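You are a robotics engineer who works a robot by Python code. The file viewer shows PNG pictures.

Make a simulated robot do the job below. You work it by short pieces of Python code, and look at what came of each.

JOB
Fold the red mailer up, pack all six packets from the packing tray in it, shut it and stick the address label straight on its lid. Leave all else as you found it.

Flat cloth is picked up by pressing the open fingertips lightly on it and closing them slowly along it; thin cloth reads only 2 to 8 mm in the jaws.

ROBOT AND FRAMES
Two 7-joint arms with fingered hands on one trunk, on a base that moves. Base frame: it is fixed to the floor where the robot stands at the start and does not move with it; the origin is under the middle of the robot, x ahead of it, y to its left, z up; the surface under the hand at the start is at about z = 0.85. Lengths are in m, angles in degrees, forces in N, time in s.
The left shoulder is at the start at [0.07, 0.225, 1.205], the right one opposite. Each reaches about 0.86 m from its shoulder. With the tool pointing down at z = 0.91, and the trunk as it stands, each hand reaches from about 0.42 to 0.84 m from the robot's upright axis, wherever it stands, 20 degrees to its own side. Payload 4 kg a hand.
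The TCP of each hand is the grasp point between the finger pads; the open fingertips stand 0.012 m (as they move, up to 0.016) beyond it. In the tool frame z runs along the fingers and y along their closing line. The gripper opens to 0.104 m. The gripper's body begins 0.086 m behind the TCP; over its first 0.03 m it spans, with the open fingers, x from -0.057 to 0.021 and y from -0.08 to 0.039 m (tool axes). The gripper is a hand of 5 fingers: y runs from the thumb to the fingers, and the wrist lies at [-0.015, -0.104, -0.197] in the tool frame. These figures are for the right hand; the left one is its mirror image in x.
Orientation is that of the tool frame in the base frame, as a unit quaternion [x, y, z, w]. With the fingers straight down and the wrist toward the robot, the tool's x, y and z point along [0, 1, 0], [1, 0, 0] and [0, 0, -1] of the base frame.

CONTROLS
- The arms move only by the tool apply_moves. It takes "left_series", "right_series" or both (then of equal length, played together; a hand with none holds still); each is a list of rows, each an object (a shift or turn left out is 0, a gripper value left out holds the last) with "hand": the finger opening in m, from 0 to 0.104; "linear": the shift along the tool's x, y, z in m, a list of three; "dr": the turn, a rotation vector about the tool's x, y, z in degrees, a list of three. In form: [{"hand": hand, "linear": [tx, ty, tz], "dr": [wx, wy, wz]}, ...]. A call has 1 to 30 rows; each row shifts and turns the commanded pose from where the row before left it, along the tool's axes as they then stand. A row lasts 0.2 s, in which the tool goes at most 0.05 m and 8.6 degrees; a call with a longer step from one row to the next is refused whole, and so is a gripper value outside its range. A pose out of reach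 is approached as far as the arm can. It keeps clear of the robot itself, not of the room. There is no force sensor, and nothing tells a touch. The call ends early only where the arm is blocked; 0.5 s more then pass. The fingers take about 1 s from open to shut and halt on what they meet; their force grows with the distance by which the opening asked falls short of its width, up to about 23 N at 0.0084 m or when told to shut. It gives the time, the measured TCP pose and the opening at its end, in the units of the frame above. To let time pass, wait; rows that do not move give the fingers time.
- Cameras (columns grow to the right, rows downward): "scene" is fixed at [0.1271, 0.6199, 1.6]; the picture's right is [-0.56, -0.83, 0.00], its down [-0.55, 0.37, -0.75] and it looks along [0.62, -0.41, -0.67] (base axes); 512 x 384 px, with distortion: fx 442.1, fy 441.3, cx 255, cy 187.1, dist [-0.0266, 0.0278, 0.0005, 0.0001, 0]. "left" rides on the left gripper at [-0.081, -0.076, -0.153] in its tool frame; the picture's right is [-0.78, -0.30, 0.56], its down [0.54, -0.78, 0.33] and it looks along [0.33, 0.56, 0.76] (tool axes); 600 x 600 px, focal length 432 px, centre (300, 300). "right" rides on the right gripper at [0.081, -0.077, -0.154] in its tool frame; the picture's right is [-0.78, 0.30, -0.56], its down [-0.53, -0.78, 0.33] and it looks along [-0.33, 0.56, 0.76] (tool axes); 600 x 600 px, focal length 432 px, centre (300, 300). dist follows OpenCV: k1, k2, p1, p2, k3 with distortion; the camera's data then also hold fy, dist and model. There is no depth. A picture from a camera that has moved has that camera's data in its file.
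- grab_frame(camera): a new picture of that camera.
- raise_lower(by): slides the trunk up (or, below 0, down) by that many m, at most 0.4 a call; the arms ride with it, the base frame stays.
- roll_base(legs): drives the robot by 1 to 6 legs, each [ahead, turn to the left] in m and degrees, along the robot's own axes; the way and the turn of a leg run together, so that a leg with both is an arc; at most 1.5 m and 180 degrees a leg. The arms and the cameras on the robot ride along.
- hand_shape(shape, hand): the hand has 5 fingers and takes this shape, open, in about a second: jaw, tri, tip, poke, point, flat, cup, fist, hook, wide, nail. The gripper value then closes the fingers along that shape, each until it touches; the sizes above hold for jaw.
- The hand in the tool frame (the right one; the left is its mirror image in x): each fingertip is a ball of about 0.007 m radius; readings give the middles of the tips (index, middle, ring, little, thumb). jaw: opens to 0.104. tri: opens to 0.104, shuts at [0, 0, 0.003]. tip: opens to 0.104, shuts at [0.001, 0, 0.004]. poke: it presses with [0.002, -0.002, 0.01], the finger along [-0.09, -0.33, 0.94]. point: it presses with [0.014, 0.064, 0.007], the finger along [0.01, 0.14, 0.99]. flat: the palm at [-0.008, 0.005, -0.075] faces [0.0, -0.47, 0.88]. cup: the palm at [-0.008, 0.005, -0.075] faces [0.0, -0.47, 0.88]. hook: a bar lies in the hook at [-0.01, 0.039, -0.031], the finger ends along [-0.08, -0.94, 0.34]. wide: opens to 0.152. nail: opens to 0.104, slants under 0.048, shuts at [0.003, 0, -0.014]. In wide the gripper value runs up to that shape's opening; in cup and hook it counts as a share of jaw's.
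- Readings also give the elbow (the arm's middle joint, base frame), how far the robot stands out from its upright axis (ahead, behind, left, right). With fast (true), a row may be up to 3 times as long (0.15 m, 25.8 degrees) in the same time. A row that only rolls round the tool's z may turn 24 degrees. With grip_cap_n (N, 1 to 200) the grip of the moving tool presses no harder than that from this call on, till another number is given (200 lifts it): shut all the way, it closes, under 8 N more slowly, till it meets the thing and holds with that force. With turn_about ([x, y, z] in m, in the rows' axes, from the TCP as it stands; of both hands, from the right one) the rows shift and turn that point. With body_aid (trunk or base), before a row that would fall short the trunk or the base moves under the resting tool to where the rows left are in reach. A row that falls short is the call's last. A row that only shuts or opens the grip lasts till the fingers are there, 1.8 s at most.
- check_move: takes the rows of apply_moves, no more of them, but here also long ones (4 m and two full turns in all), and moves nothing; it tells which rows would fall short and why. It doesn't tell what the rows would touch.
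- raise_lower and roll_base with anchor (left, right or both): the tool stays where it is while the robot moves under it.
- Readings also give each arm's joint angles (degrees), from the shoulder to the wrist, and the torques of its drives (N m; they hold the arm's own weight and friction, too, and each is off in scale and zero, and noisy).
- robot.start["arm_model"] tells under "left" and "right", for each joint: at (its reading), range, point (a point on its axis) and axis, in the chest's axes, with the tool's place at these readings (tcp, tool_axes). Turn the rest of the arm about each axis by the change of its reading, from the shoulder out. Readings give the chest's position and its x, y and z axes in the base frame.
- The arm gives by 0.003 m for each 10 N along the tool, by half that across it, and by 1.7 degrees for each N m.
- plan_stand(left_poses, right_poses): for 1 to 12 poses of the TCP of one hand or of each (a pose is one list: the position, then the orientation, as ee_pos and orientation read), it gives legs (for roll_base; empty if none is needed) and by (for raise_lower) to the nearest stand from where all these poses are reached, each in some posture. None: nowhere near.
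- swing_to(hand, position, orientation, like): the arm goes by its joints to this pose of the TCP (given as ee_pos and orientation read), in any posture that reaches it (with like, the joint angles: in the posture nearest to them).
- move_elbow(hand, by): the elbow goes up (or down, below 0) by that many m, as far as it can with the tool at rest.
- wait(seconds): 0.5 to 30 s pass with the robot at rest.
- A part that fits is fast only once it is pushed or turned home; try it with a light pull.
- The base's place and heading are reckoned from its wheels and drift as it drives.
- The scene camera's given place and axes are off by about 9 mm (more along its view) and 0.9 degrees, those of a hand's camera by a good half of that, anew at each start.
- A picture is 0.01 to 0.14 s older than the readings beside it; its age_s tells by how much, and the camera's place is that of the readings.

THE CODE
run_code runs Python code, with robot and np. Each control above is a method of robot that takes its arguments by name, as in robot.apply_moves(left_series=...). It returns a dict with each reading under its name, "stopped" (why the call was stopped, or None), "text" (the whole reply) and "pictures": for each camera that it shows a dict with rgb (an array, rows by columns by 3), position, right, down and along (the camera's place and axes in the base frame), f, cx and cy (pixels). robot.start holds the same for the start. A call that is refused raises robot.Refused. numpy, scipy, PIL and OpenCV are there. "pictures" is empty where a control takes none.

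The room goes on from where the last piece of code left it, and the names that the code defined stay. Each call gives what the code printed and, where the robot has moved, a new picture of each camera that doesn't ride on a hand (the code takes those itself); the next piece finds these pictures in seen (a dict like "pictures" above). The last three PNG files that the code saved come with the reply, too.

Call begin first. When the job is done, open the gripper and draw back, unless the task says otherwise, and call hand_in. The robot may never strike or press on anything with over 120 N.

Request:
begin()

```text
The code runs in /workdir/runs/start0.
time_s: 0.0
left_ee_pos: [0.2995, 0.4454, 1.0167]
left_orientation: [0.707, 0.707, 0.0, 0.0]
left_gripper_width: 0.104
left_shape: jaw
left_fingertips: [[-0.0061, 0.0581, 0.0033], [0.0109, 0.0588, 0.0037], [0.0283, 0.0603, 0.0001], [0.0428, 0.0564, -0.0191], [0.0003, -0.0587, 0.0021]]
left_joint angles: [67.8, 129.0, -76.7, 138.2, 86.7, -40.8, 15.2]
left_joint torques: [-1.49, 4.16, 5.81, -0.7, -0.17, 0.57, -0.02]
left_elbow: [-0.1086, 0.4927, 1.2805]
right_ee_pos: [0.4383, 0.0452, 1.0517]
right_orientation: [0.707, 0.707, 0.0, 0.0]
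right_gripper_width: 0.1036
right_shape: jaw
right_fingertips: [[0.006, 0.0588, 0.0031], [-0.0111, 0.0596, 0.0043], [-0.0282, 0.0595, 0.0004], [-0.0432, 0.0573, -0.0182], [0.0001, -0.0589, 0.0011]]
right_joint angles: [103.7, 12.0, -93.6, 116.7, -114.1, 92.8, -75.1]
right_joint torques: [17.06, 0.47, 6.31, -2.95, -0.79, 0.27, -0.05]
right_elbow: [0.3883, -0.2735, 1.2774]
trunk travel left (down, up): [-0.7, 0.24]
robot x, y, heading: [0.0021, -0.0025, 0.0]
stands out: [0.515, 0.27, 0.562, 0.335]
chest position: [0.0012, 0.0001, 1.2049]
chest axes: [[1.0, 0.0, -0.0001], [0.0, 1.0, -0.0002], [0.0001, 0.0002, 1.0]]
at 0 s; pictures: scene
```

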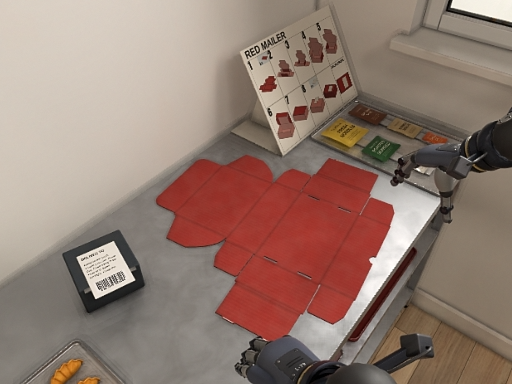

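```python
from PIL import Image
import json
print(robot.start.keys())
print(robot.start['text'] if 'text' in robot.start else '')
print(robot.start['arm_model'])
for c in ['scene','left','right']:
    r=robot.grab_frame(camera=c)
    p=r['pictures'][c]
    print({k:v for k,v in p.items() if k!='rgb'})
    im=Image.fromarray(p['rgb'])
    if c=='scene': im=im.resize((1536,1152),Image.LANCZOS)
    im.save(c+'.png')
```

```text
dict_keys(['stopped', 'text', 'time_s', 'left_ee_pos', 'left_orientation', 'left_gripper_width', 'left_shape', 'left_fingertips', 'left_joint angles', 'left_joint torques', 'left_elbow', 'right_ee_pos', 'right_orientation', 'right_gripper_width', 'right_shape', 'right_fingertips', 'right_joint angles', 'right_joint torques', 'right_elbow', 'trunk travel left (down, up)', 'robot x, y, heading', 'stands out', 'chest position', 'chest axes', 'pictures', 'arm_model'])
time_s: 0.0
left_ee_pos: [0.2995, 0.4454, 1.0167]
left_orientation: [0.707, 0.707, 0.0, 0.0]
left_gripper_width: 0.104
left_shape: jaw
left_fingertips: [[-0.0061, 0.0581, 0.0033], [0.0109, 0.0588, 0.0037], [0.0283, 0.0603, 0.0001], [0.0428, 0.0564, -0.0191], [0.0003, -0.0587, 0.0021]]
left_joint angles: [67.8, 129.0, -76.7, 138.2, 86.7, -40.8, 15.2]
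left_joint torques: [-1.49, 4.16, 5.81, -0.7, -0.17, 0.57, -0.02]
left_elbow: [-0.1086, 0.4927, 1.2805]
right_ee_pos: [0.4383, 0.0452, 1.0517]
right_orientation: [0.707, 0.707, 0.0, 0.0]
right_gripper_width: 0.1036
right_shape: jaw
right_fingertips: [[0.006, 0.0588, 0.0031], [-0.0111, 0.0596, 0.0043], [-0.0282, 0.0595, 0.0004], [-0.0432, 0.0573, -0.0182], [0.0001, -0.0589, 0.0011]]
right_joint angles: [103.7, 12.0, -93.6, 116.7, -114.1, 92.8, -75.1]
right_joint torques: [17.06, 0.47, 6.31, -2.95, -0.79, 0.27, -0.05]
right_elbow: [0.3883, -0.2735, 1.2774]
trunk travel left (down, up): [-0.7, 0.24]
robot x, y, heading: [0.0021, -0.0025, 0.0]
stands out: [0.515, 0.27, 0.562, 0.335]
chest position: [0.0012, 0.0001, 1.2049]
chest axes: [[1.0, 0.0, -0.0001], [0.0, 1.0, -0.0002], [0.0001, 0.0002, 1.0]]
{'left': {'at': [67.82, 129.0, -76.75, 138.21, 86.75, -40.76, 15.19], 'range': [[-66.0, 170.0], [-23.0, 147.0], [-147.0, 147.0], [2.0, 144.0], [-164.0, 164.0], [-115.0, 115.0], [-172.0, 172.0]], 'point': [[0.0699, 0.1548, 0.0001], [0.0699, 0.2248, 0.0001], [0.0122, 0.3017, 0.0236], [-0.1067, 0.4935, 0.0771], [-0.0076, 0.496, 0.0567], [0.1945, 0.4599, 0.0091], [0.2276, 0.4599, -0.0348]], 'axis': [[0.0, -1.0, -0.0002], [0.3774, -0.0002, 0.9261], [0.5828, -0.7771, -0.2376], [-0.2023, 0.1444, -0.9686], [-0.959, 0.1712, 0.2259], [-0.2096, -0.9648, -0.1587], [-0.6019, -0.0006, 0.7986]], 'slides': [False, False, False, False, False, False, False], 'tcp': [0.299, 0.445, -0.1881], 'tool_axes': [[0.0004, 1.0, 0.001], [1.0, -0.0004, 0.0001], [0.0001, 0.001, -1.0]]}, 'right': {'at': [103.74, 11.96, -93.64, 116.72, -114.1, 92.79, -75.09], 'range': [[-66.0, 170.0], [-23.0, 147.0], [-147.0, 147.0], [2.0, 144.0], [-164.0, 164.0], [-115.0, 115.0], [-172.0, 172.0]], 'point': [[0.0699, -0.1552, 0.0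], [0.0699, -0.2252, 0.0], [0.1639, -0.2457, 0.023], [0.3878, -0.2741, 0.0765], [0.3834, -0.1732, 0.0691], [0.334, 0.0302, 0.0447], [0.3671, 0.0302, 0.0008]], 'axis': [[0.0, -1.0, -0.0002], [0.2376, 0.0002, -0.9714], [0.9503, -0.2072, 0.2325], [-0.2244, 0.0619, 0.9725], [-0.2344, 0.9652, -0.1156], [-0.7718, -0.2571, -0.5816], [0.6018, 0.0002, -0.7986]], 'slides': [False, False, False, False, False, False, False], 'tcp': [0.4385, 0.0453, -0.1525], 'tool_axes': [[0.0, 1.0, 0.0002], [1.0, 0.0, 0.0], [0.0, 0.0002, -1.0]]}}
{'position': array([0.1271, 0.6199, 1.6   ]), 'right': array([-0.555 , -0.8319,  0.    ]), 'down': array([-0.5543,  0.3698, -0.7457]), 'along': array([ 0.6203, -0.4138, -0.6663]), 'f': 442.1, 'cx': 255.0, 'cy': 187.1, 'fy': 441.3, 'dist': array([-0.0266,  0.0278,  0.0005,  0.0001,  0.    ]), 'model': 'radial', 'age_s': 0.048}
{'position': array([0.2236, 0.366 , 1.169 ]), 'right': array([-0.297 , -0.7753, -0.5574]), 'down': array([-0.7763,  0.5359, -0.3318]), 'along': array([ 0.5559,  0.3342, -0.7611]), 'f': 432.0, 'cx': 300.0, 'cy': 300.0, 'age_s': 0.044}
{'position': array([0.3612, 0.1261, 1.2058]), 'right': array([ 0.2957, -0.7764,  0.5564]), 'down': array([-0.7769, -0.5344, -0.3329]), 'along': array([ 0.5559, -0.3338, -0.7612]), 'f': 432.0, 'cx': 300.0, 'cy': 300.0, 'age_s': 0.042}
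at 0 s; pictures: scene.png, left.png, right.png
```

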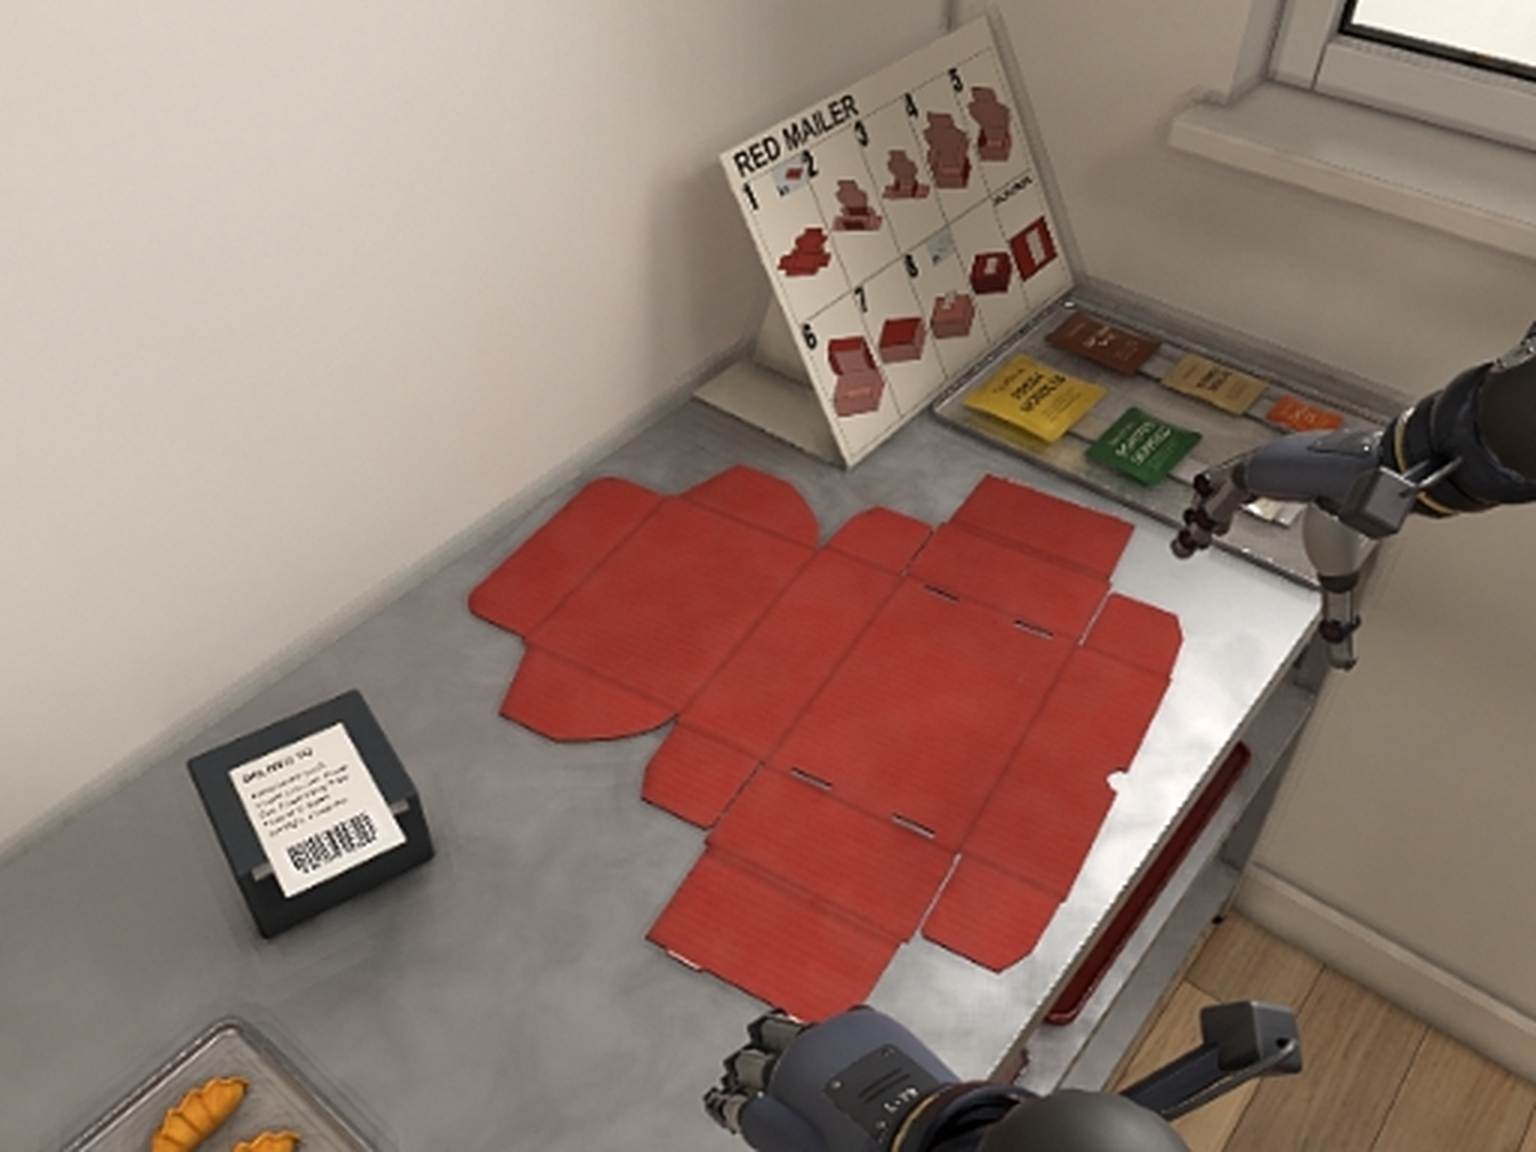

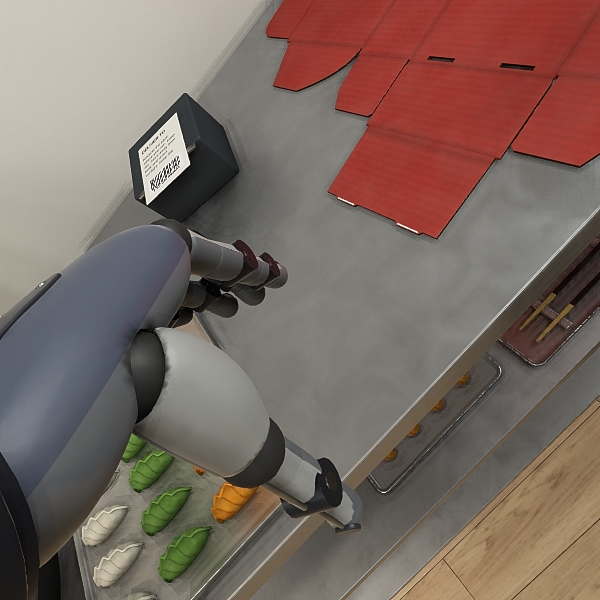

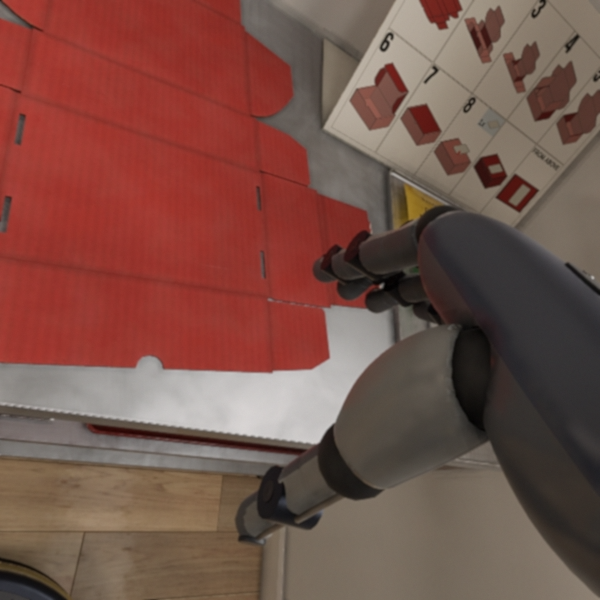

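```python
lib = r'''
import numpy as np, cv2
from PIL import Image, ImageDraw
from scipy.spatial.transform import Rotation as Rot, Slerp
np.set_printoptions(precision=4, suppress=True, linewidth=160)
def ray(p,u,v):
    if 'dist' in p and p.get('dist') is not None:
        K=np.array([[p['f'],0,p['cx']],[0,p.get('fy',p['f']),p['cy']],[0,0,1.]])
        x,y=cv2.undistortPoints(np.array([[[u,v]]],float),K,np.array(p['dist'],float))[0,0]
    else:
        x,y=(u-p['cx'])/p['f'],(v-p['cy'])/p['f']
    d=np.array(p['along'])+x*np.array(p['right'])+y*np.array(p['down'])
    return np.array(p['position'],float),d/np.linalg.norm(d)
def onz(p,u,v,z=0.85):
    o,d=ray(p,u,v); return o+d*(z-o[2])/d[2]
def onplane(p,u,v,pt,n):
    o,d=ray(p,u,v); n=np.array(n,float); return o+d*np.dot(np.array(pt)-o,n)/np.dot(d,n)
def proj(p,P):
    P=np.atleast_2d(np.array(P,float))-np.array(p['position'])
    x=P@np.array(p['right']);y=P@np.array(p['down']);z=P@np.array(p['along'])
    x=x/z;y=y/z
    if 'dist' in p and p.get('dist') is not None:
        k1,k2,p1,p2,k3=p['dist'];r2=x*x+y*y;f=1+k1*r2+k2*r2*r2+k3*r2**3
        x,y=x*f+2*p1*x*y+p2*(r2+2*x*x),y*f+p1*(r2+2*y*y)+2*p2*x*y
    return np.stack([p['f']*x+p['cx'],p.get('fy',p['f'])*y+p['cy']],1)
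def tri(obs):
    A=np.zeros((3,3));b=np.zeros(3);rs=[]
    for p,u,v in obs:
        o,d=ray(p,u,v);M=np.eye(3)-np.outer(d,d);A+=M;b+=M@o;rs.append((o,M))
    X=np.linalg.solve(A,b)
    return X,[round(float(np.linalg.norm(M@(X-o))),4) for o,M in rs]
def ortho(p,x0,x1,y0,y1,z=0.85,res=0.001):
    # image up = +x, image left = +y
    xs=np.arange(x1,x0,-res);ys=np.arange(y1,y0,-res)
    X,Y=np.meshgrid(xs,ys,indexing='ij')
    P=np.stack([X.ravel(),Y.ravel(),np.full(X.size,z)],1)
    uv=proj(p,P).astype(np.float32)
    zz=(P-np.array(p['position']))@np.array(p['along'])
    uv[zz<=0.01]=-100
    return cv2.remap(np.ascontiguousarray(p['rgb']),uv[:,0].reshape(X.shape),uv[:,1].reshape(X.shape),cv2.INTER_CUBIC)
def grid(img,x0,x1,y0,y1,res=0.001,step=0.05):
    img=img.copy();ov=img.copy()
    for x in np.arange(np.ceil(x0/step)*step,x1,step):
        r=int(round((x1-x)/res));cv2.line(ov,(0,r),(img.shape[1],r),(0,255,255),1);cv2.putText(img,'%.2f'%x,(2,r-2),0,0.4,(0,0,255),1);cv2.putText(ov,'%.2f'%x,(2,r-2),0,0.4,(0,0,255),1)
    for y in np.arange(np.ceil(y0/step)*step,y1,step):
        c=int(round((y1-y)/res));cv2.line(ov,(c,0),(c,img.shape[0]),(0,255,255),1);cv2.putText(img,'%.2f'%y,(c+2,12),0,0.4,(0,0,255),1);cv2.putText(ov,'%.2f'%y,(c+2,12),0,0.4,(0,0,255),1)
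    return cv2.addWeighted(ov,0.3,img,0.7,0)
def save(img,name,s=1):
    im=Image.fromarray(np.ascontiguousarray(img))
    if s!=1: im=im.resize((int(im.width*s),int(im.height*s)),Image.LANCZOS)
    im.save(name+'.png')
def crop(p,u0,v0,u1,v1,name,s=3):
    save(p['rgb'][v0:v1,u0:u1],name,s)
'''
open('lib0.py','w').write(lib); exec(lib)
sc=robot.grab_frame(camera='scene')['pictures']['scene']
L0=robot.grab_frame(camera='left')['pictures']['left']
R0=robot.grab_frame(camera='right')['pictures']['right']
b=(0.25,1.05,-0.6,0.7)
save(grid(ortho(sc,*b),*b),'o_scene')
save(grid(ortho(L0,*b),*b),'o_left')
save(grid(ortho(R0,*b),*b),'o_right')
```

```text
at 0 s; pictures: o_scene.png, o_left.png, o_right.png
```

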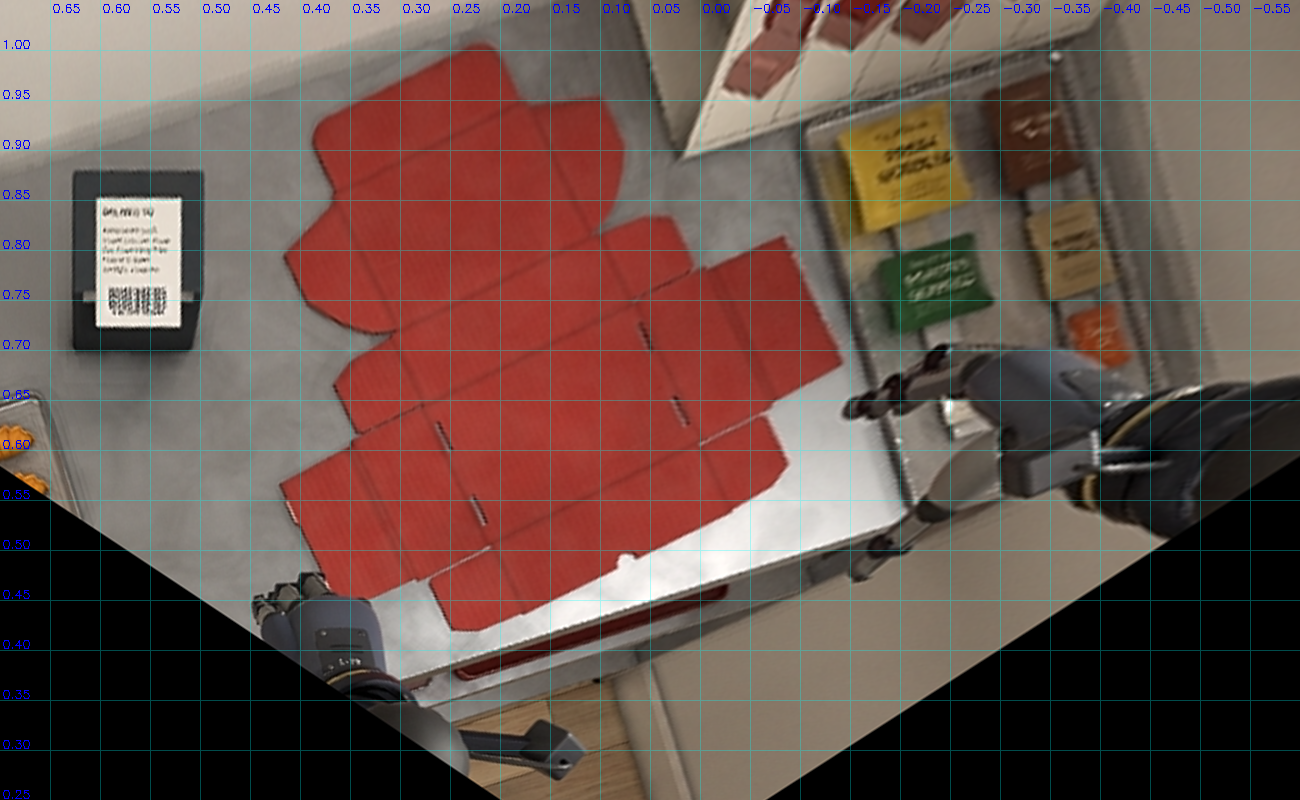

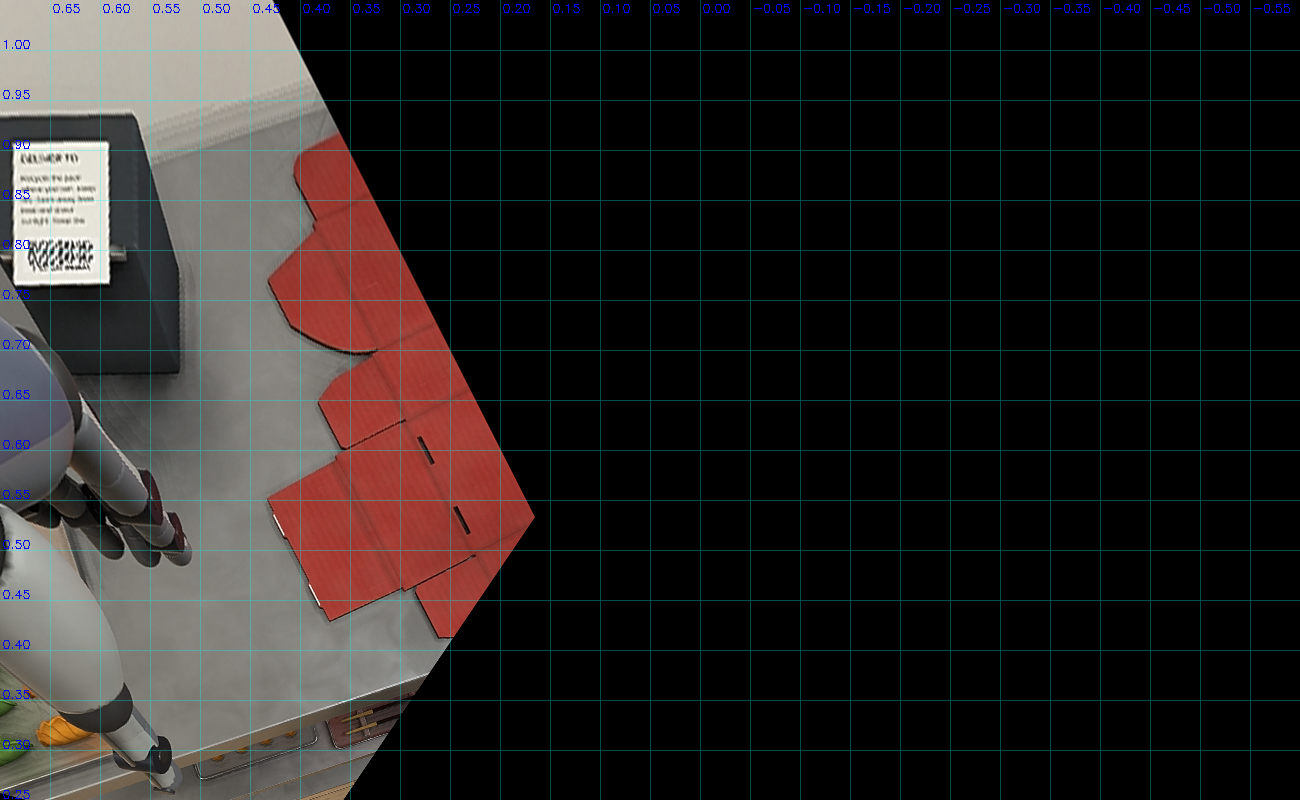

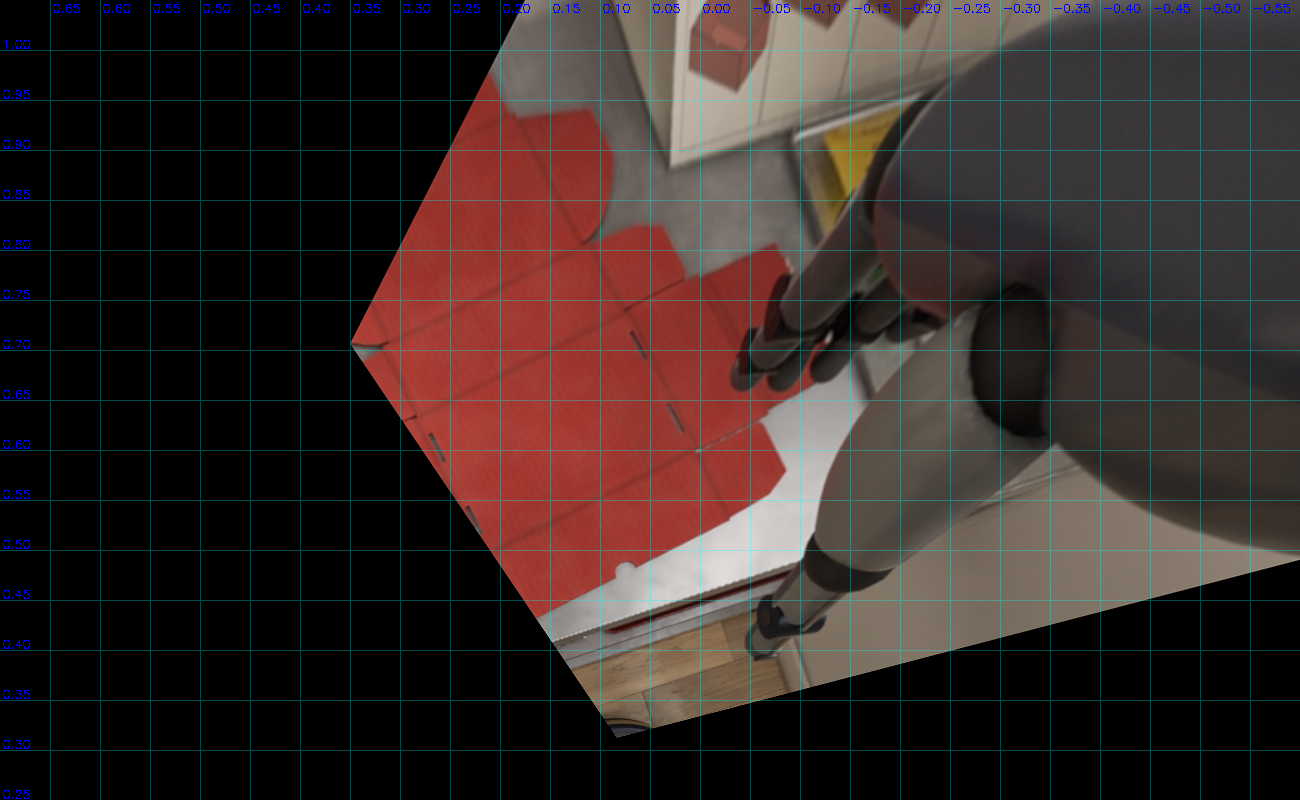

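```python
lib1 = r'''
ST={}
CMD={}
LOG=[]
def upd(r):
    for k,v in r.items():
        if k not in ('pictures','text'): ST[k]=v
    return r
def pose(h): return np.array(ST[h+'_ee_pos'],float),Rot.from_quat(ST[h+'_orientation'])
def sync(h=None):
    for k in ([h] if h else ['left','right']): CMD[k]=pose(k)
def shot(c,name=None,s=1):
    r=robot.grab_frame(camera=c);upd(r);p=r['pictures'][c]
    if name: save(p['rgb'],name,s)
    return p
def Rax(y=None,z=None,x=None):
    if x is None:
        z=np.array(z,float);z/=np.linalg.norm(z);y=np.array(y,float);y-=z*np.dot(y,z);y/=np.linalg.norm(y);x=np.cross(y,z)
    else:
        z=np.array(z,float);z/=np.linalg.norm(z);x=np.array(x,float);x-=z*np.dot(x,z);x/=np.linalg.norm(x);y=np.cross(z,x)
    return Rot.from_matrix(np.stack([x,y,z],1))
def Rz(a): return Rot.from_euler('z',a,degrees=True)
def Ry(a): return Rot.from_euler('y',a,degrees=True)
def Rx(a): return Rot.from_euler('x',a,degrees=True)
RDOWN=Rax(y=[1,0,0],z=[0,0,-1])
def interp(a,b,n):
    (p0,r0),(p1,r1)=a,b
    rv=(r0.inv()*r1).as_rotvec()
    return [(p0+(p1-p0)*t,r0*Rot.from_rotvec(rv*t)) for t in np.arange(1,n+1)/n]
def nsteps(a,b,v,w):
    return max(1,int(np.ceil(np.linalg.norm(b[0]-a[0])/v-1e-9)),int(np.ceil(np.degrees((a[1].inv()*b[1]).magnitude())/w-1e-9)))
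def torows(start,poses,hands=None):
    rows=[];p,r=start
    for i,(q,s) in enumerate(poses):
        row={'linear':[float(x) for x in r.inv().apply(q-p)],'dr':[float(x) for x in np.degrees((r.inv()*s).as_rotvec())]}
        if hands is not None and hands[i] is not None: row['hand']=float(hands[i])
        rows.append(row);p,r=q,s
    return rows
def err(h):
    p,r=pose(h);q,s=CMD[h]
    return p-q,np.degrees((r*s.inv()).as_rotvec())
def play(left=None,right=None,lh=None,rh=None,quiet=False,**kw):
    # dense pose lists
    n=max(len(left or []),len(right or []))
    ser={}
    for h,ps,hh in (('left',left,lh),('right',right,rh)):
        if ps:
            ps=list(ps)+[ps[-1]]*(n-len(ps))
            if hh is not None and np.isscalar(hh): hh=[hh]*n
            if hh is not None: hh=list(hh)+[None]*(n-len(hh))
            ser[h]=(ps,torows(CMD[h],ps,hh))
    for i in range(0,n,30):
        a={h+'_series':ser[h][1][i:i+30] for h in ser}
        r=upd(robot.apply_moves(**a,**kw))
        for h in ser: CMD[h]=ser[h][0][min(i+30,n)-1]
        LOG.append(r['text'])
        if r['stopped']:
            print('STOPPED:',r['stopped']);print(r['text'][:600])
            for h in ser: print(h,'err',*err(h));sync(h)
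            return False
    if not quiet:
        for h in ser:
            e,a=err(h);print(h,'at',pose(h)[0],'err mm',(e*1000).round(1),'deg',a.round(1),'w',ST[h+'_gripper_width'])
    return True
def go(left=None,right=None,v=0.03,w=7,lh=None,rh=None,**kw):
    # waypoint lists (or single pose), synchronised per segment
    def L(x): return None if x is None else ([x] if isinstance(x,tuple) else list(x))
    W={'left':L(left),'right':L(right)};W={h:x for h,x in W.items() if x}
    m=max(len(x) for x in W.values());cur={h:CMD[h] for h in W};out={h:[] for h in W}
    for i in range(m):
        t={}
        for h in W:
            q,s=W[h][min(i,len(W[h])-1)]
            t[h]=(np.array(q,float) if q is not None else cur[h][0],s if s is not None else cur[h][1])
        n=max(nsteps(cur[h],t[h],v,w) for h in W)
        for h in W: out[h]+=interp(cur[h],t[h],n);cur[h]=t[h]
    return play(out.get('left'),out.get('right'),lh=lh,rh=rh,**kw)
def chk(h,wps,start=None):
    wps=[wps] if isinstance(wps,tuple) else wps
    rows=torows(CMD[h],[(np.array(q,float),s) for q,s in wps])
    r=robot.check_move(**{h+'_series':rows});return r['text']
def grip(h,w,n=1,**kw):
    r=upd(robot.apply_moves(**{h+'_series':[{'hand':float(w)}]*n},**kw));print(h,'width',ST[h+'_gripper_width'],r['stopped']);return r
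def shape(h,s):
    r=upd(robot.hand_shape(shape=s,hand=h));return r
def joints(): print('L',ST['left_joint angles'],'elb',ST['left_elbow']);print('R',ST['right_joint angles'],'elb',ST['right_elbow'])
CAMP={'left':np.array([-0.081,-0.076,-0.153]),'right':np.array([0.081,-0.077,-0.154])}
'''
open('lib1.py','w').write(lib1); exec(lib1)
upd(robot.start); sync()
# camera matrices in tool frame
CAMR={}
for h,p in (('left',L0),('right',R0)):
    t,r=pose(h)
    CAMR[h]=r.inv()*Rot.from_matrix(np.stack([p['right'],p['down'],p['along']],1))
    CAMP[h]=r.inv().apply(p['position']-t)
    print(h,CAMP[h],CAMR[h].as_matrix())
print(onz(sc,282,155), onz(sc,358,97))
print(tri([(sc,282.5,155.5),(R0,323,129)]))
Rv=Rz(25)*Ry(-25)*RDOWN
cam=np.array([0.66,-0.13,1.2])
pv=cam-Rv.apply(CAMP['right'])
print(pv,(Rv*CAMR['right']).as_matrix())
print(chk('right',(pv,Rv)))
```

```text
left [-0.0794 -0.0759 -0.1523] [[-0.7753  0.5359  0.3342]
 [-0.297  -0.7764  0.5559]
 [ 0.5574  0.3318  0.7611]]
right [ 0.0809 -0.0771 -0.1541] [[-0.7765 -0.5344 -0.3338]
 [ 0.2957 -0.7769  0.5559]
 [-0.5564  0.3329  0.7613]]
[0.8951 0.0176 0.85  ] [ 1.0093 -0.3786  0.85  ]
(array([0.8792, 0.0283, 0.8574]), [0.0045, 0.0045])
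[ 0.8165 -0.1463  1.0929] [[ 0.3579 -0.2847  0.8893]
 [-0.6899 -0.7225  0.0463]
 [ 0.6293 -0.6301 -0.455 ]]
right hand would fall short: row 1 (row 1: joint 7 at its end (1 is at the shoulder); short by 0.008 m and 1.0 degrees; another posture of the arm reaches the last pose; with body_aid the robot looks for a place from which the rows are in reach)
right fingertips at the last pose, as now bent (base frame): [[0.863, -0.118, 1.115], [0.871, -0.133, 1.115], [0.877, -0.149, 1.118], [0.874, -0.167, 1.135], [0.769, -0.168, 1.067]]
at 0 s; pictures: scene
```

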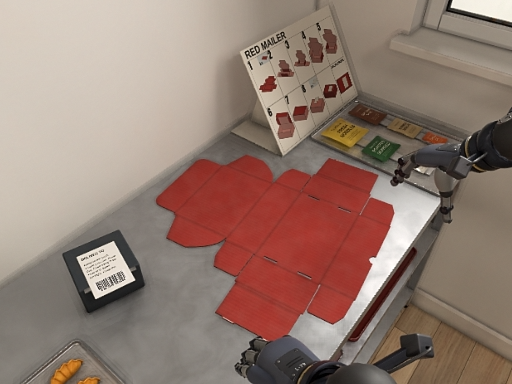

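```python
lib2 = r'''
AM=robot.start['arm_model']
from scipy.optimize import least_squares
def _rm(a,t):
    c,s=np.cos(t),np.sin(t);x,y,z=a;C=1-c
    return np.array([[c+x*x*C,x*y*C-z*s,x*z*C+y*s],[y*x*C+z*s,c+y*y*C,y*z*C-x*s],[z*x*C-y*s,z*y*C+x*s,c+z*z*C]])
MOD={}
for h in ('left','right'):
    m=AM[h];ax=np.array(m['axis']);ax/=np.linalg.norm(ax,axis=1)[:,None]
    MOD[h]=dict(at=np.array(m['at']),rng=np.array(m['range']),pt=np.array(m['point']),ax=ax,tcp=np.array(m['tcp']),R=Rot.from_matrix(np.array(m['tool_axes']).T).as_matrix())
def chest():
    return np.array(ST['chest position'],float),np.array(ST['chest axes'],float).T
def fk(h,q,ch=None,jac=False):
    m=MOD[h];cp,cR=ch if ch is not None else chest()
    R=cR.copy();t=cp.copy();pts=[];axs=[]
    d=np.radians(np.array(q)-m['at'])
    for i in range(7):
        pts.append(R@m['pt'][i]+t);axs.append(R@m['ax'][i])
        Q=_rm(m['ax'][i],d[i]);t=t+R@(m['pt'][i]-Q@m['pt'][i]);R=R@Q
    p=R@m['tcp']+t;Rt=R@m['R']
    if jac:
        J=np.zeros((6,7))
        axs=np.array(axs);J[:3]=np.cross(axs,p-np.array(pts)).T;J[3:]=axs.T
        return p,Rt,np.array(pts),J
    return p,Rt,np.array(pts)
def ik(h,p,R,q0,ch=None,it=60,marg=3,center=0.0):
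    m=MOD[h];lo=m['rng'][:,0]+marg;hi=m['rng'][:,1]-marg;q=np.clip(np.array(q0,float),lo,hi);Rm=R.as_matrix()
    Wt=np.array([1,1,1,.3,.3,.3])
    for k in range(it):
        pp,RR,pts,J=fk(h,q,ch,True)
        e=np.r_[p-pp,cv2.Rodrigues(Rm@RR.T)[0].ravel()]*Wt;J=J*Wt[:,None]
        if np.linalg.norm(e)<2e-4 and (center==0 or k>25): break
        free=np.ones(7,bool)
        for _ in range(3):
            Jf=J*free;Ji=Jf.T@np.linalg.inv(Jf@Jf.T+1e-4*np.eye(6));dq=Ji@e
            if center and k<25:
                g=-((q-(lo+hi)/2)/((hi-lo)/2))**5*center
                dq=dq+(np.eye(7)-Ji@Jf)@(g*free)
            bad=((q<=lo+1e-6)&(dq<0))|((q>=hi-1e-6)&(dq>0))
            if not bad.any(): break
            free&=~bad
        dq=np.degrees(dq);s=np.abs(dq).max()
        if s>15: dq*=15/s
        q=np.clip(q+dq,lo,hi)
    pp,RR,pts=fk(h,q,ch)
    e=np.r_[p-pp,cv2.Rodrigues(Rm@RR.T)[0].ravel()]*Wt
    return q,np.linalg.norm(e),pts
def margin(h,q):
    r=MOD[h]['rng'];return float(np.minimum(q-r[:,0],r[:,1]-q).min())
def iks(h,p,R,ch=None,n=20,seed=0):
    rs=np.random.RandomState(seed);r=MOD[h]['rng'];out=[]
    for i in range(n):
        q,e,pts=ik(h,np.array(p,float),R,r[:,0]+(r[:,1]-r[:,0])*(0.15+0.7*rs.rand(7)),ch,center=0.5)
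        if e<1e-3 and not any(np.abs(q-o[0]).max()<20 for o in out): out.append((q,margin(h,q),pts))
    return sorted(out,key=lambda o:-o[1])
'''
open('lib2.py','w').write(lib2); exec(lib2)
for h in ('left','right'):
    p,R,pts=fk(h,ST[h+'_joint angles']);print(p,pts)
print('wall base',onz(sc,1250/3,905/3,0),onz(sc,1520/3,1040/3,0))
print('edge',onz(sc,1000/3,1060/3),onz(sc,1300/3,630/3))
for q,mg,pts in iks('right',pv,Rv): print(q.round(0),mg,pts[3],pts[5])
```

```text
[0.3002 0.4454 1.0168] [[ 0.0711  0.1549  1.205 ]
 [ 0.0711  0.2249  1.2049]
 [ 0.0134  0.3018  1.2285]
 [-0.1055  0.4936  1.282 ]
 [-0.0064  0.4961  1.2616]
 [ 0.1958  0.46    1.2141]
 [ 0.2288  0.4601  1.1701]]
[0.4399 0.0453 1.0524] [[ 0.0711 -0.1551  1.2049]
 [ 0.0711 -0.2251  1.2049]
 [ 0.1651 -0.2457  1.2279]
 [ 0.389  -0.2742  1.2812]
 [ 0.3847 -0.1733  1.2739]
 [ 0.3355  0.0302  1.2496]
 [ 0.3685  0.0301  1.2057]]
wall base [ 0.6331 -0.5381  0.    ] [ 0.2996 -0.67    0.    ]
edge [0.3741 0.2861 0.85  ] [ 0.5173 -0.158   0.85  ]
[ 86.  26. -77.  53.  79. -35.   2.] 48.938435852066775 [ 0.3761 -0.352   1.1906] [ 0.6615 -0.2352  1.2275]
[ 71.  16. -33.  53.  50. -52. -10.] 38.80694516518978 [ 0.3797 -0.3044  1.1167] [ 0.6615 -0.2352  1.2275]
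[ 67.   6. -11.  53.  35. -60. -20.] 29.489864659191632 [ 0.3813 -0.2585  1.0955] [ 0.6615 -0.2352  1.2275]
[  67.    7.  -14.   53. -144.   59.  161.] 10.536541059485074 [ 0.3812 -0.2633  1.0967] [ 0.6616 -0.2352  1.2275]
[113. -15. 144.  53. 110.  41.  93.] 3.280191356393374 [ 0.3748 -0.1524  1.3136] [ 0.6616 -0.2352  1.2275]
[107. -20. 127.  53. -58. -48. -82.] 3.0 [ 0.3763 -0.1273  1.2862] [ 0.6616 -0.2352  1.2275]
at 0 s; pictures: none, as the robot has not moved
```

```python
p1=np.array([0.60,-0.10,1.12])
s=iks('right',p1,Rv)
for q,mg,pts in s: print(q.round(0),mg,pts[3],pts[5])
def swing(h,p,R,like=None):
    kw={} if like is None else {'like':[float(x) for x in like]}
    r=upd(robot.swing_to(hand=h,position=[float(x) for x in p],orientation=[float(x) for x in R.as_quat()],**kw))
    CMD[h]=(np.array(p,float),R)
    print(r['stopped'],h,'err',*err(h),ST[h+'_joint angles'])
    if r['stopped']: sync(h)
    return r
q,e,pts=ik('right',p1,Rv,[45,30,-40,100,60,-40,0]);print(q,e,pts[3])
swing('right',p1,Rv,q)
pR=shot('right','right',2)
```

```text
[ 68.  42. -53. 115.  45. -67.  40.] 29.220868609717954 [ 0.3118 -0.4355  1.1205] [ 0.445  -0.1889  1.2546]
[ 53.  28. -31. 115.  38. -80.  24.] 29.220221434589945 [ 0.3165 -0.3725  1.0395] [ 0.445  -0.1889  1.2546]
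[  98.   49.  -90.  115. -132.   50. -122.] 29.219859744363845 [ 0.299  -0.4625  1.2363] [ 0.445  -0.1889  1.2546]
[-50. 140.  49. 115.  41. -31.  87.] 7.400995222288003 [ 0.2787 -0.4276  1.3637] [ 0.445  -0.1889  1.2546]
[ 56.1508  32.81   -36.3805 114.7878  39.924  -76.2011  28.6389] 4.0192615932035434e-05 [ 0.3158 -0.394   1.0602]
None right err [ 0.0001 -0.0007  0.0006] [-0.0195 -0.0979  0.0805] [71.4, 44.1, -57.9, 114.6, 45.3, -63.9, 42.1]
at 4 s; pictures: scene, right.png
```

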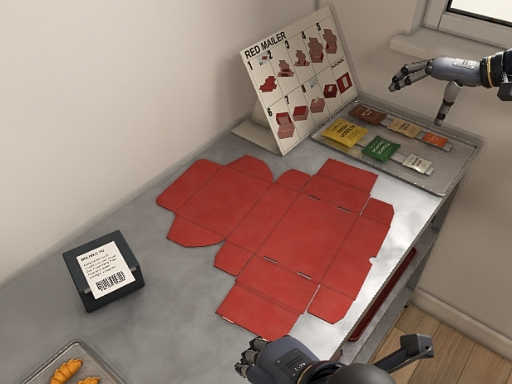

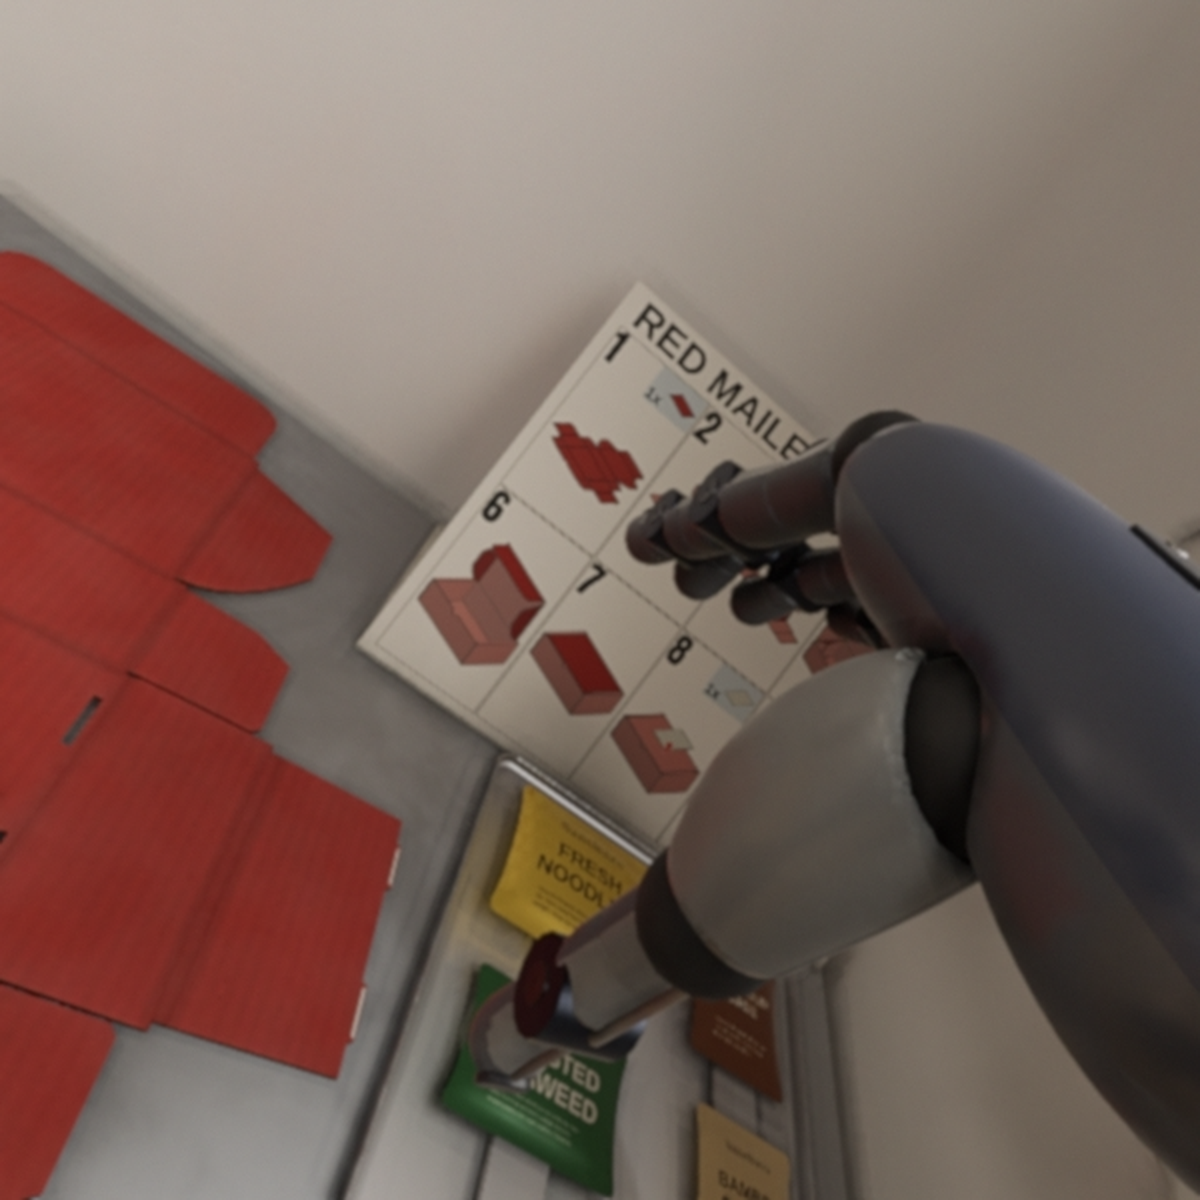

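```python
TL,e1=tri([(sc,240.5,52),(pR,320,140.5)]);BL,e2=tri([(sc,282.5,155.5),(pR,178,322.5),(R0,323,129)])
print(TL,e1,BL,e2)
tdir=np.array([np.sin(np.radians(18.4)),-np.cos(np.radians(18.4)),0])
cu=(TL-BL)/np.linalg.norm(TL-BL);cn=np.cross(tdir,cu);print(cn,np.linalg.norm(TL-BL))
def card(p,name,res=0.0003):
    a=np.arange(-0.02,0.45,res);b_=np.arange(0.30,-0.02,-res)
    B,A=np.meshgrid(b_,a,indexing='ij');P=BL+A.ravel()[:,None]*tdir+B.ravel()[:,None]*cu
    uv=proj(p,P).astype(np.float32)
    im=cv2.remap(np.ascontiguousarray(p['rgb']),uv[:,0].reshape(A.shape),uv[:,1].reshape(A.shape),cv2.INTER_CUBIC);save(im,name);return im
R2=Rz(15)*Ry(5)*RDOWN
p2=np.array([0.76,-0.10,1.16])-R2.apply(CAMP['right'])
print(p2,chk('right',(p2,R2)))
```

```text
[1.0114 0.0735 1.1197] [0.0019, 0.0019] [0.8768 0.0291 0.8575] [0.0059, 0.0028, 0.0032]
[-0.8346 -0.2776  0.4758] 0.2980759082631697
[ 0.8422 -0.1617  0.9998] right hand would fall short: row 1 (row 1: the arm is stretched; short by 0.043 m and 5.0 degrees; no clear posture reaches the last pose from here; it does with the base 0.1 m ahead and 0.0 to the left; with body_aid the robot looks for a place from which the rows are in reach)
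right fingertips at the last pose, as now bent (base frame): [[0.896, -0.141, 0.992], [0.901, -0.157, 0.991], [0.907, -0.173, 0.995], [0.91, -0.188, 1.014], [0.785, -0.177, 1.003]]
at 4 s; pictures: scene
```

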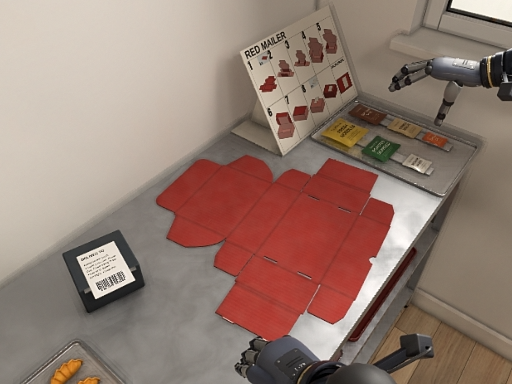

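```python
R2=Rz(12)*Ry(-3)*RDOWN
p2=np.array([0.70,-0.11,1.16])-R2.apply(CAMP['right'])
print(p2,chk('right',(p2,R2)))
go(right=(p2,R2))
pR2=shot('right','right',2)
card(pR2,'card')
```

```text
[ 0.8    -0.1714  1.0101] every row is in reach
right fingertips at the last pose, as now bent (base frame): [[0.856, -0.154, 1.01], [0.86, -0.17, 1.009], [0.864, -0.186, 1.013], [0.864, -0.202, 1.032], [0.742, -0.184, 1.005]]
right at [ 0.8005 -0.1704  1.0106] err mm [0.5 1.  0.5] deg [ 0.  -0.1  0. ] w 0.1038
at 6 s; pictures: scene, right.png, card.png
```

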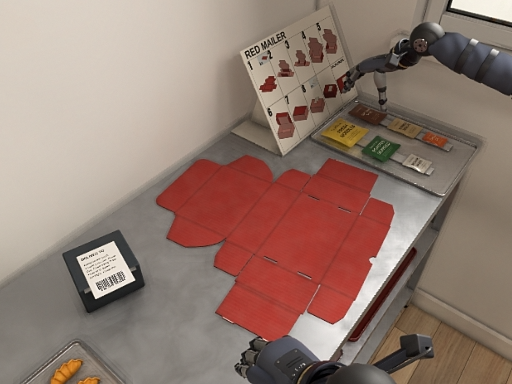

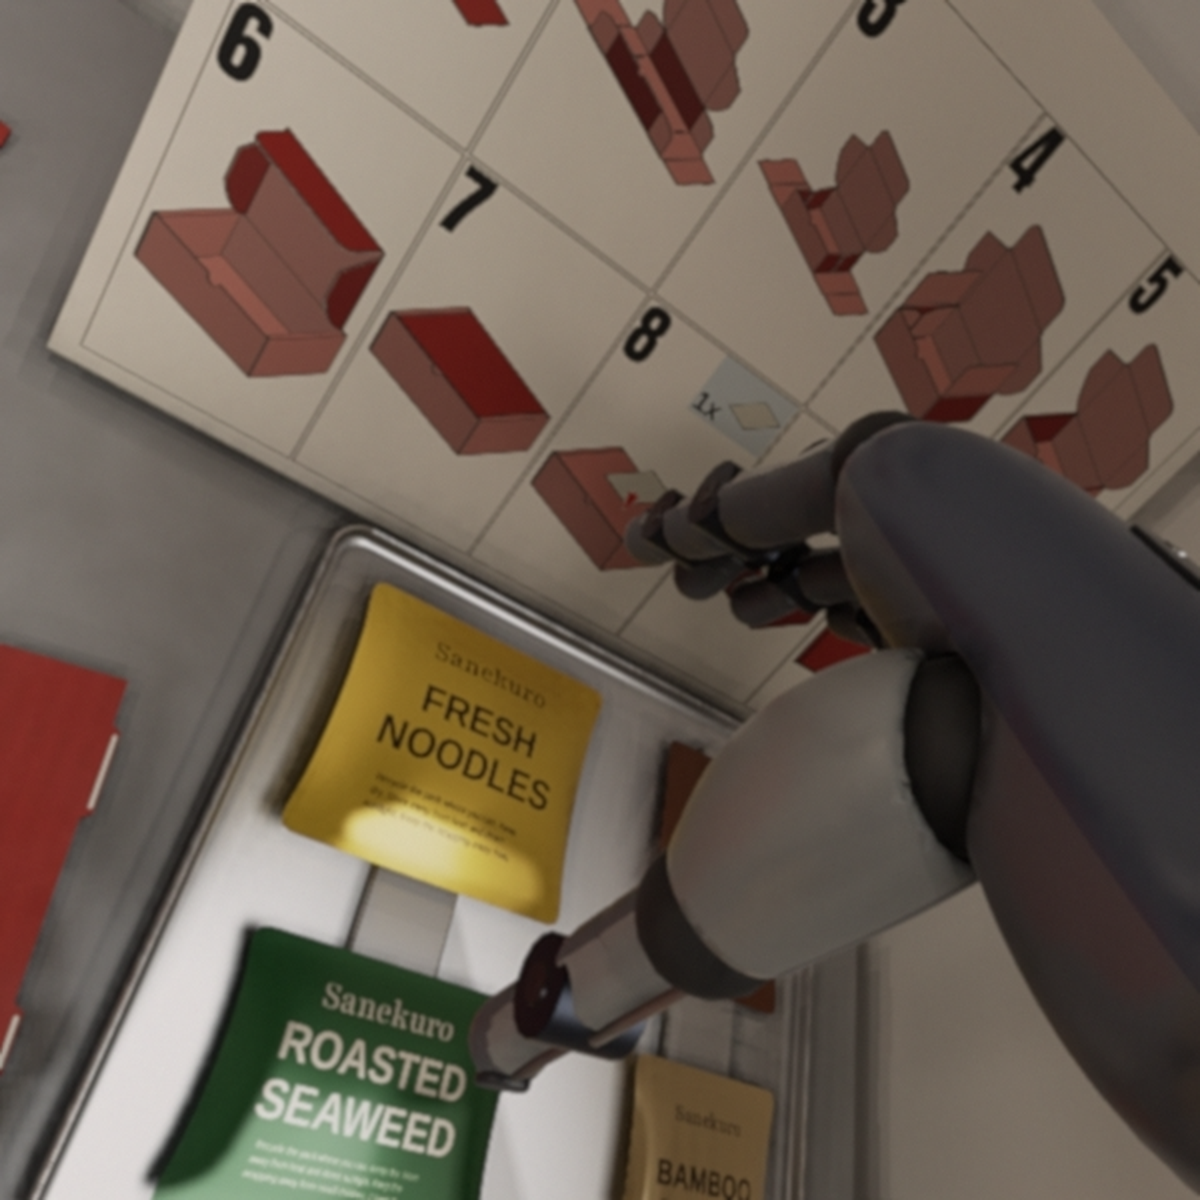

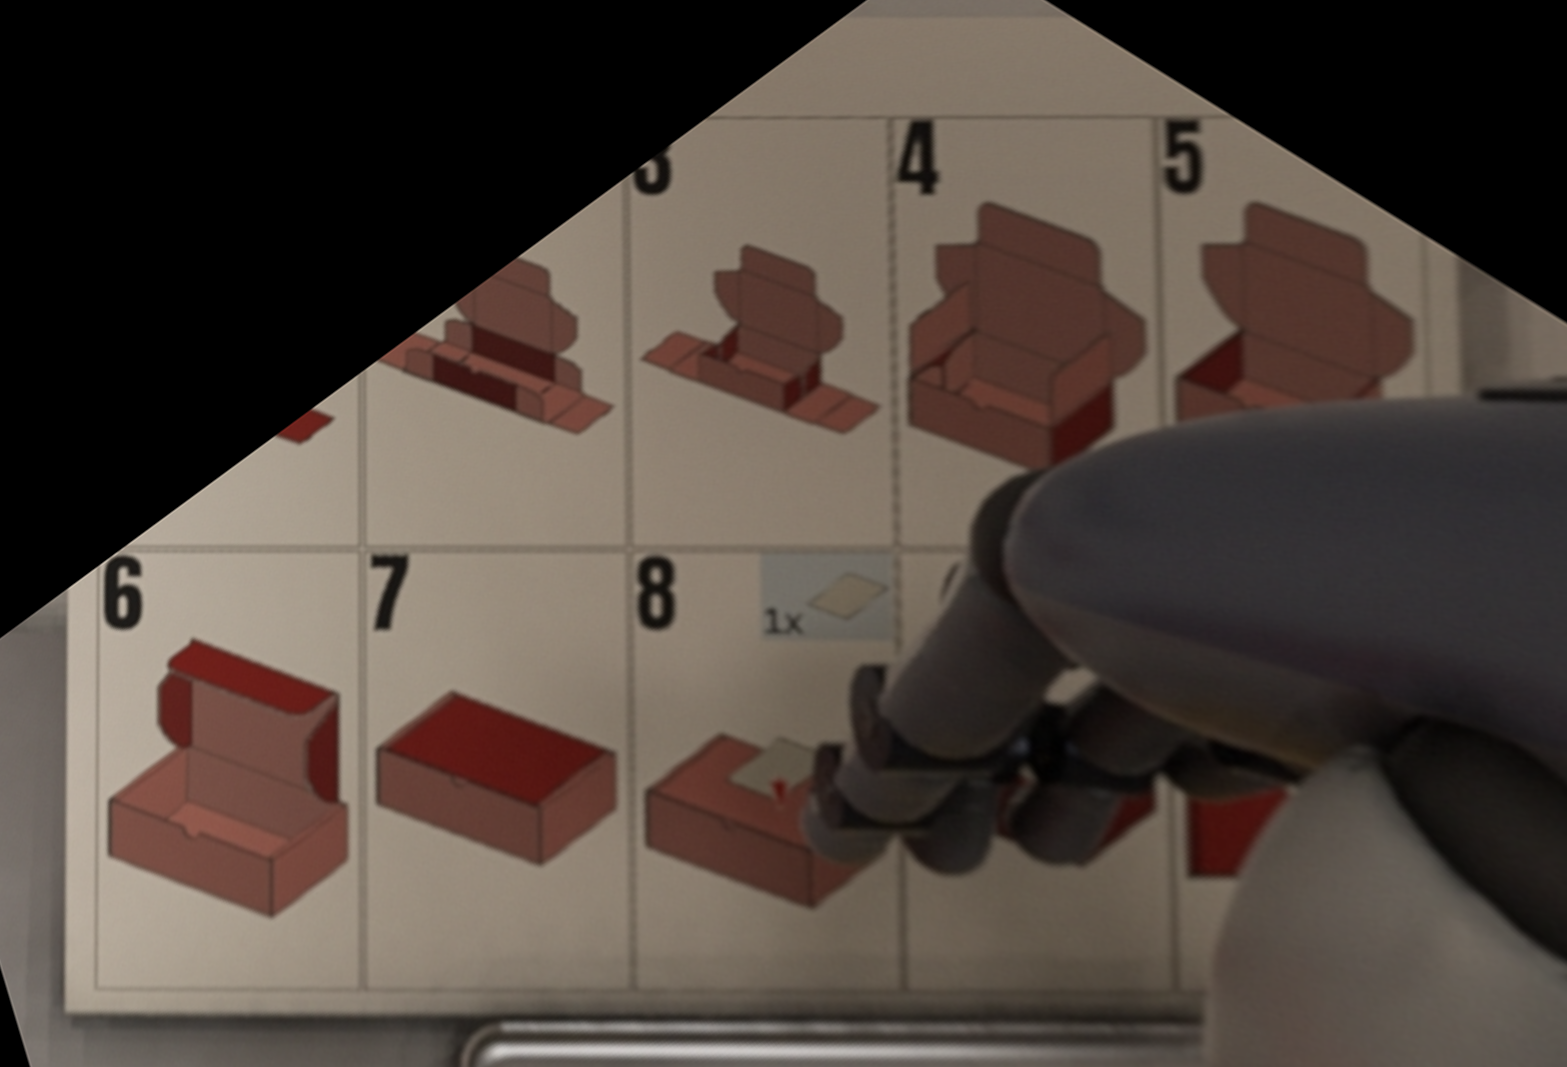

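```python
R2=Rz(0)*Ry(3)*RDOWN
p2=np.array([0.72,-0.16,1.16])-R2.apply(CAMP['right'])
print(p2,chk('right',(p2,R2)))
go(right=(p2,R2))
pR3=shot('right','right',2)
im=card(pR3,'card')
```

```text
[ 0.7889 -0.2409  1.0021] every row is in reach
right fingertips at the last pose, as now bent (base frame): [[0.847, -0.235, 0.996], [0.848, -0.252, 0.995], [0.849, -0.269, 0.999], [0.847, -0.284, 1.018], [0.73, -0.241, 1.003]]
right at [ 0.7878 -0.2418  1.0012] err mm [-1.1 -0.9 -0.9] deg [-0.1  0.3 -0.2] w 0.1038
at 7 s; pictures: scene, right.png, card.png
```

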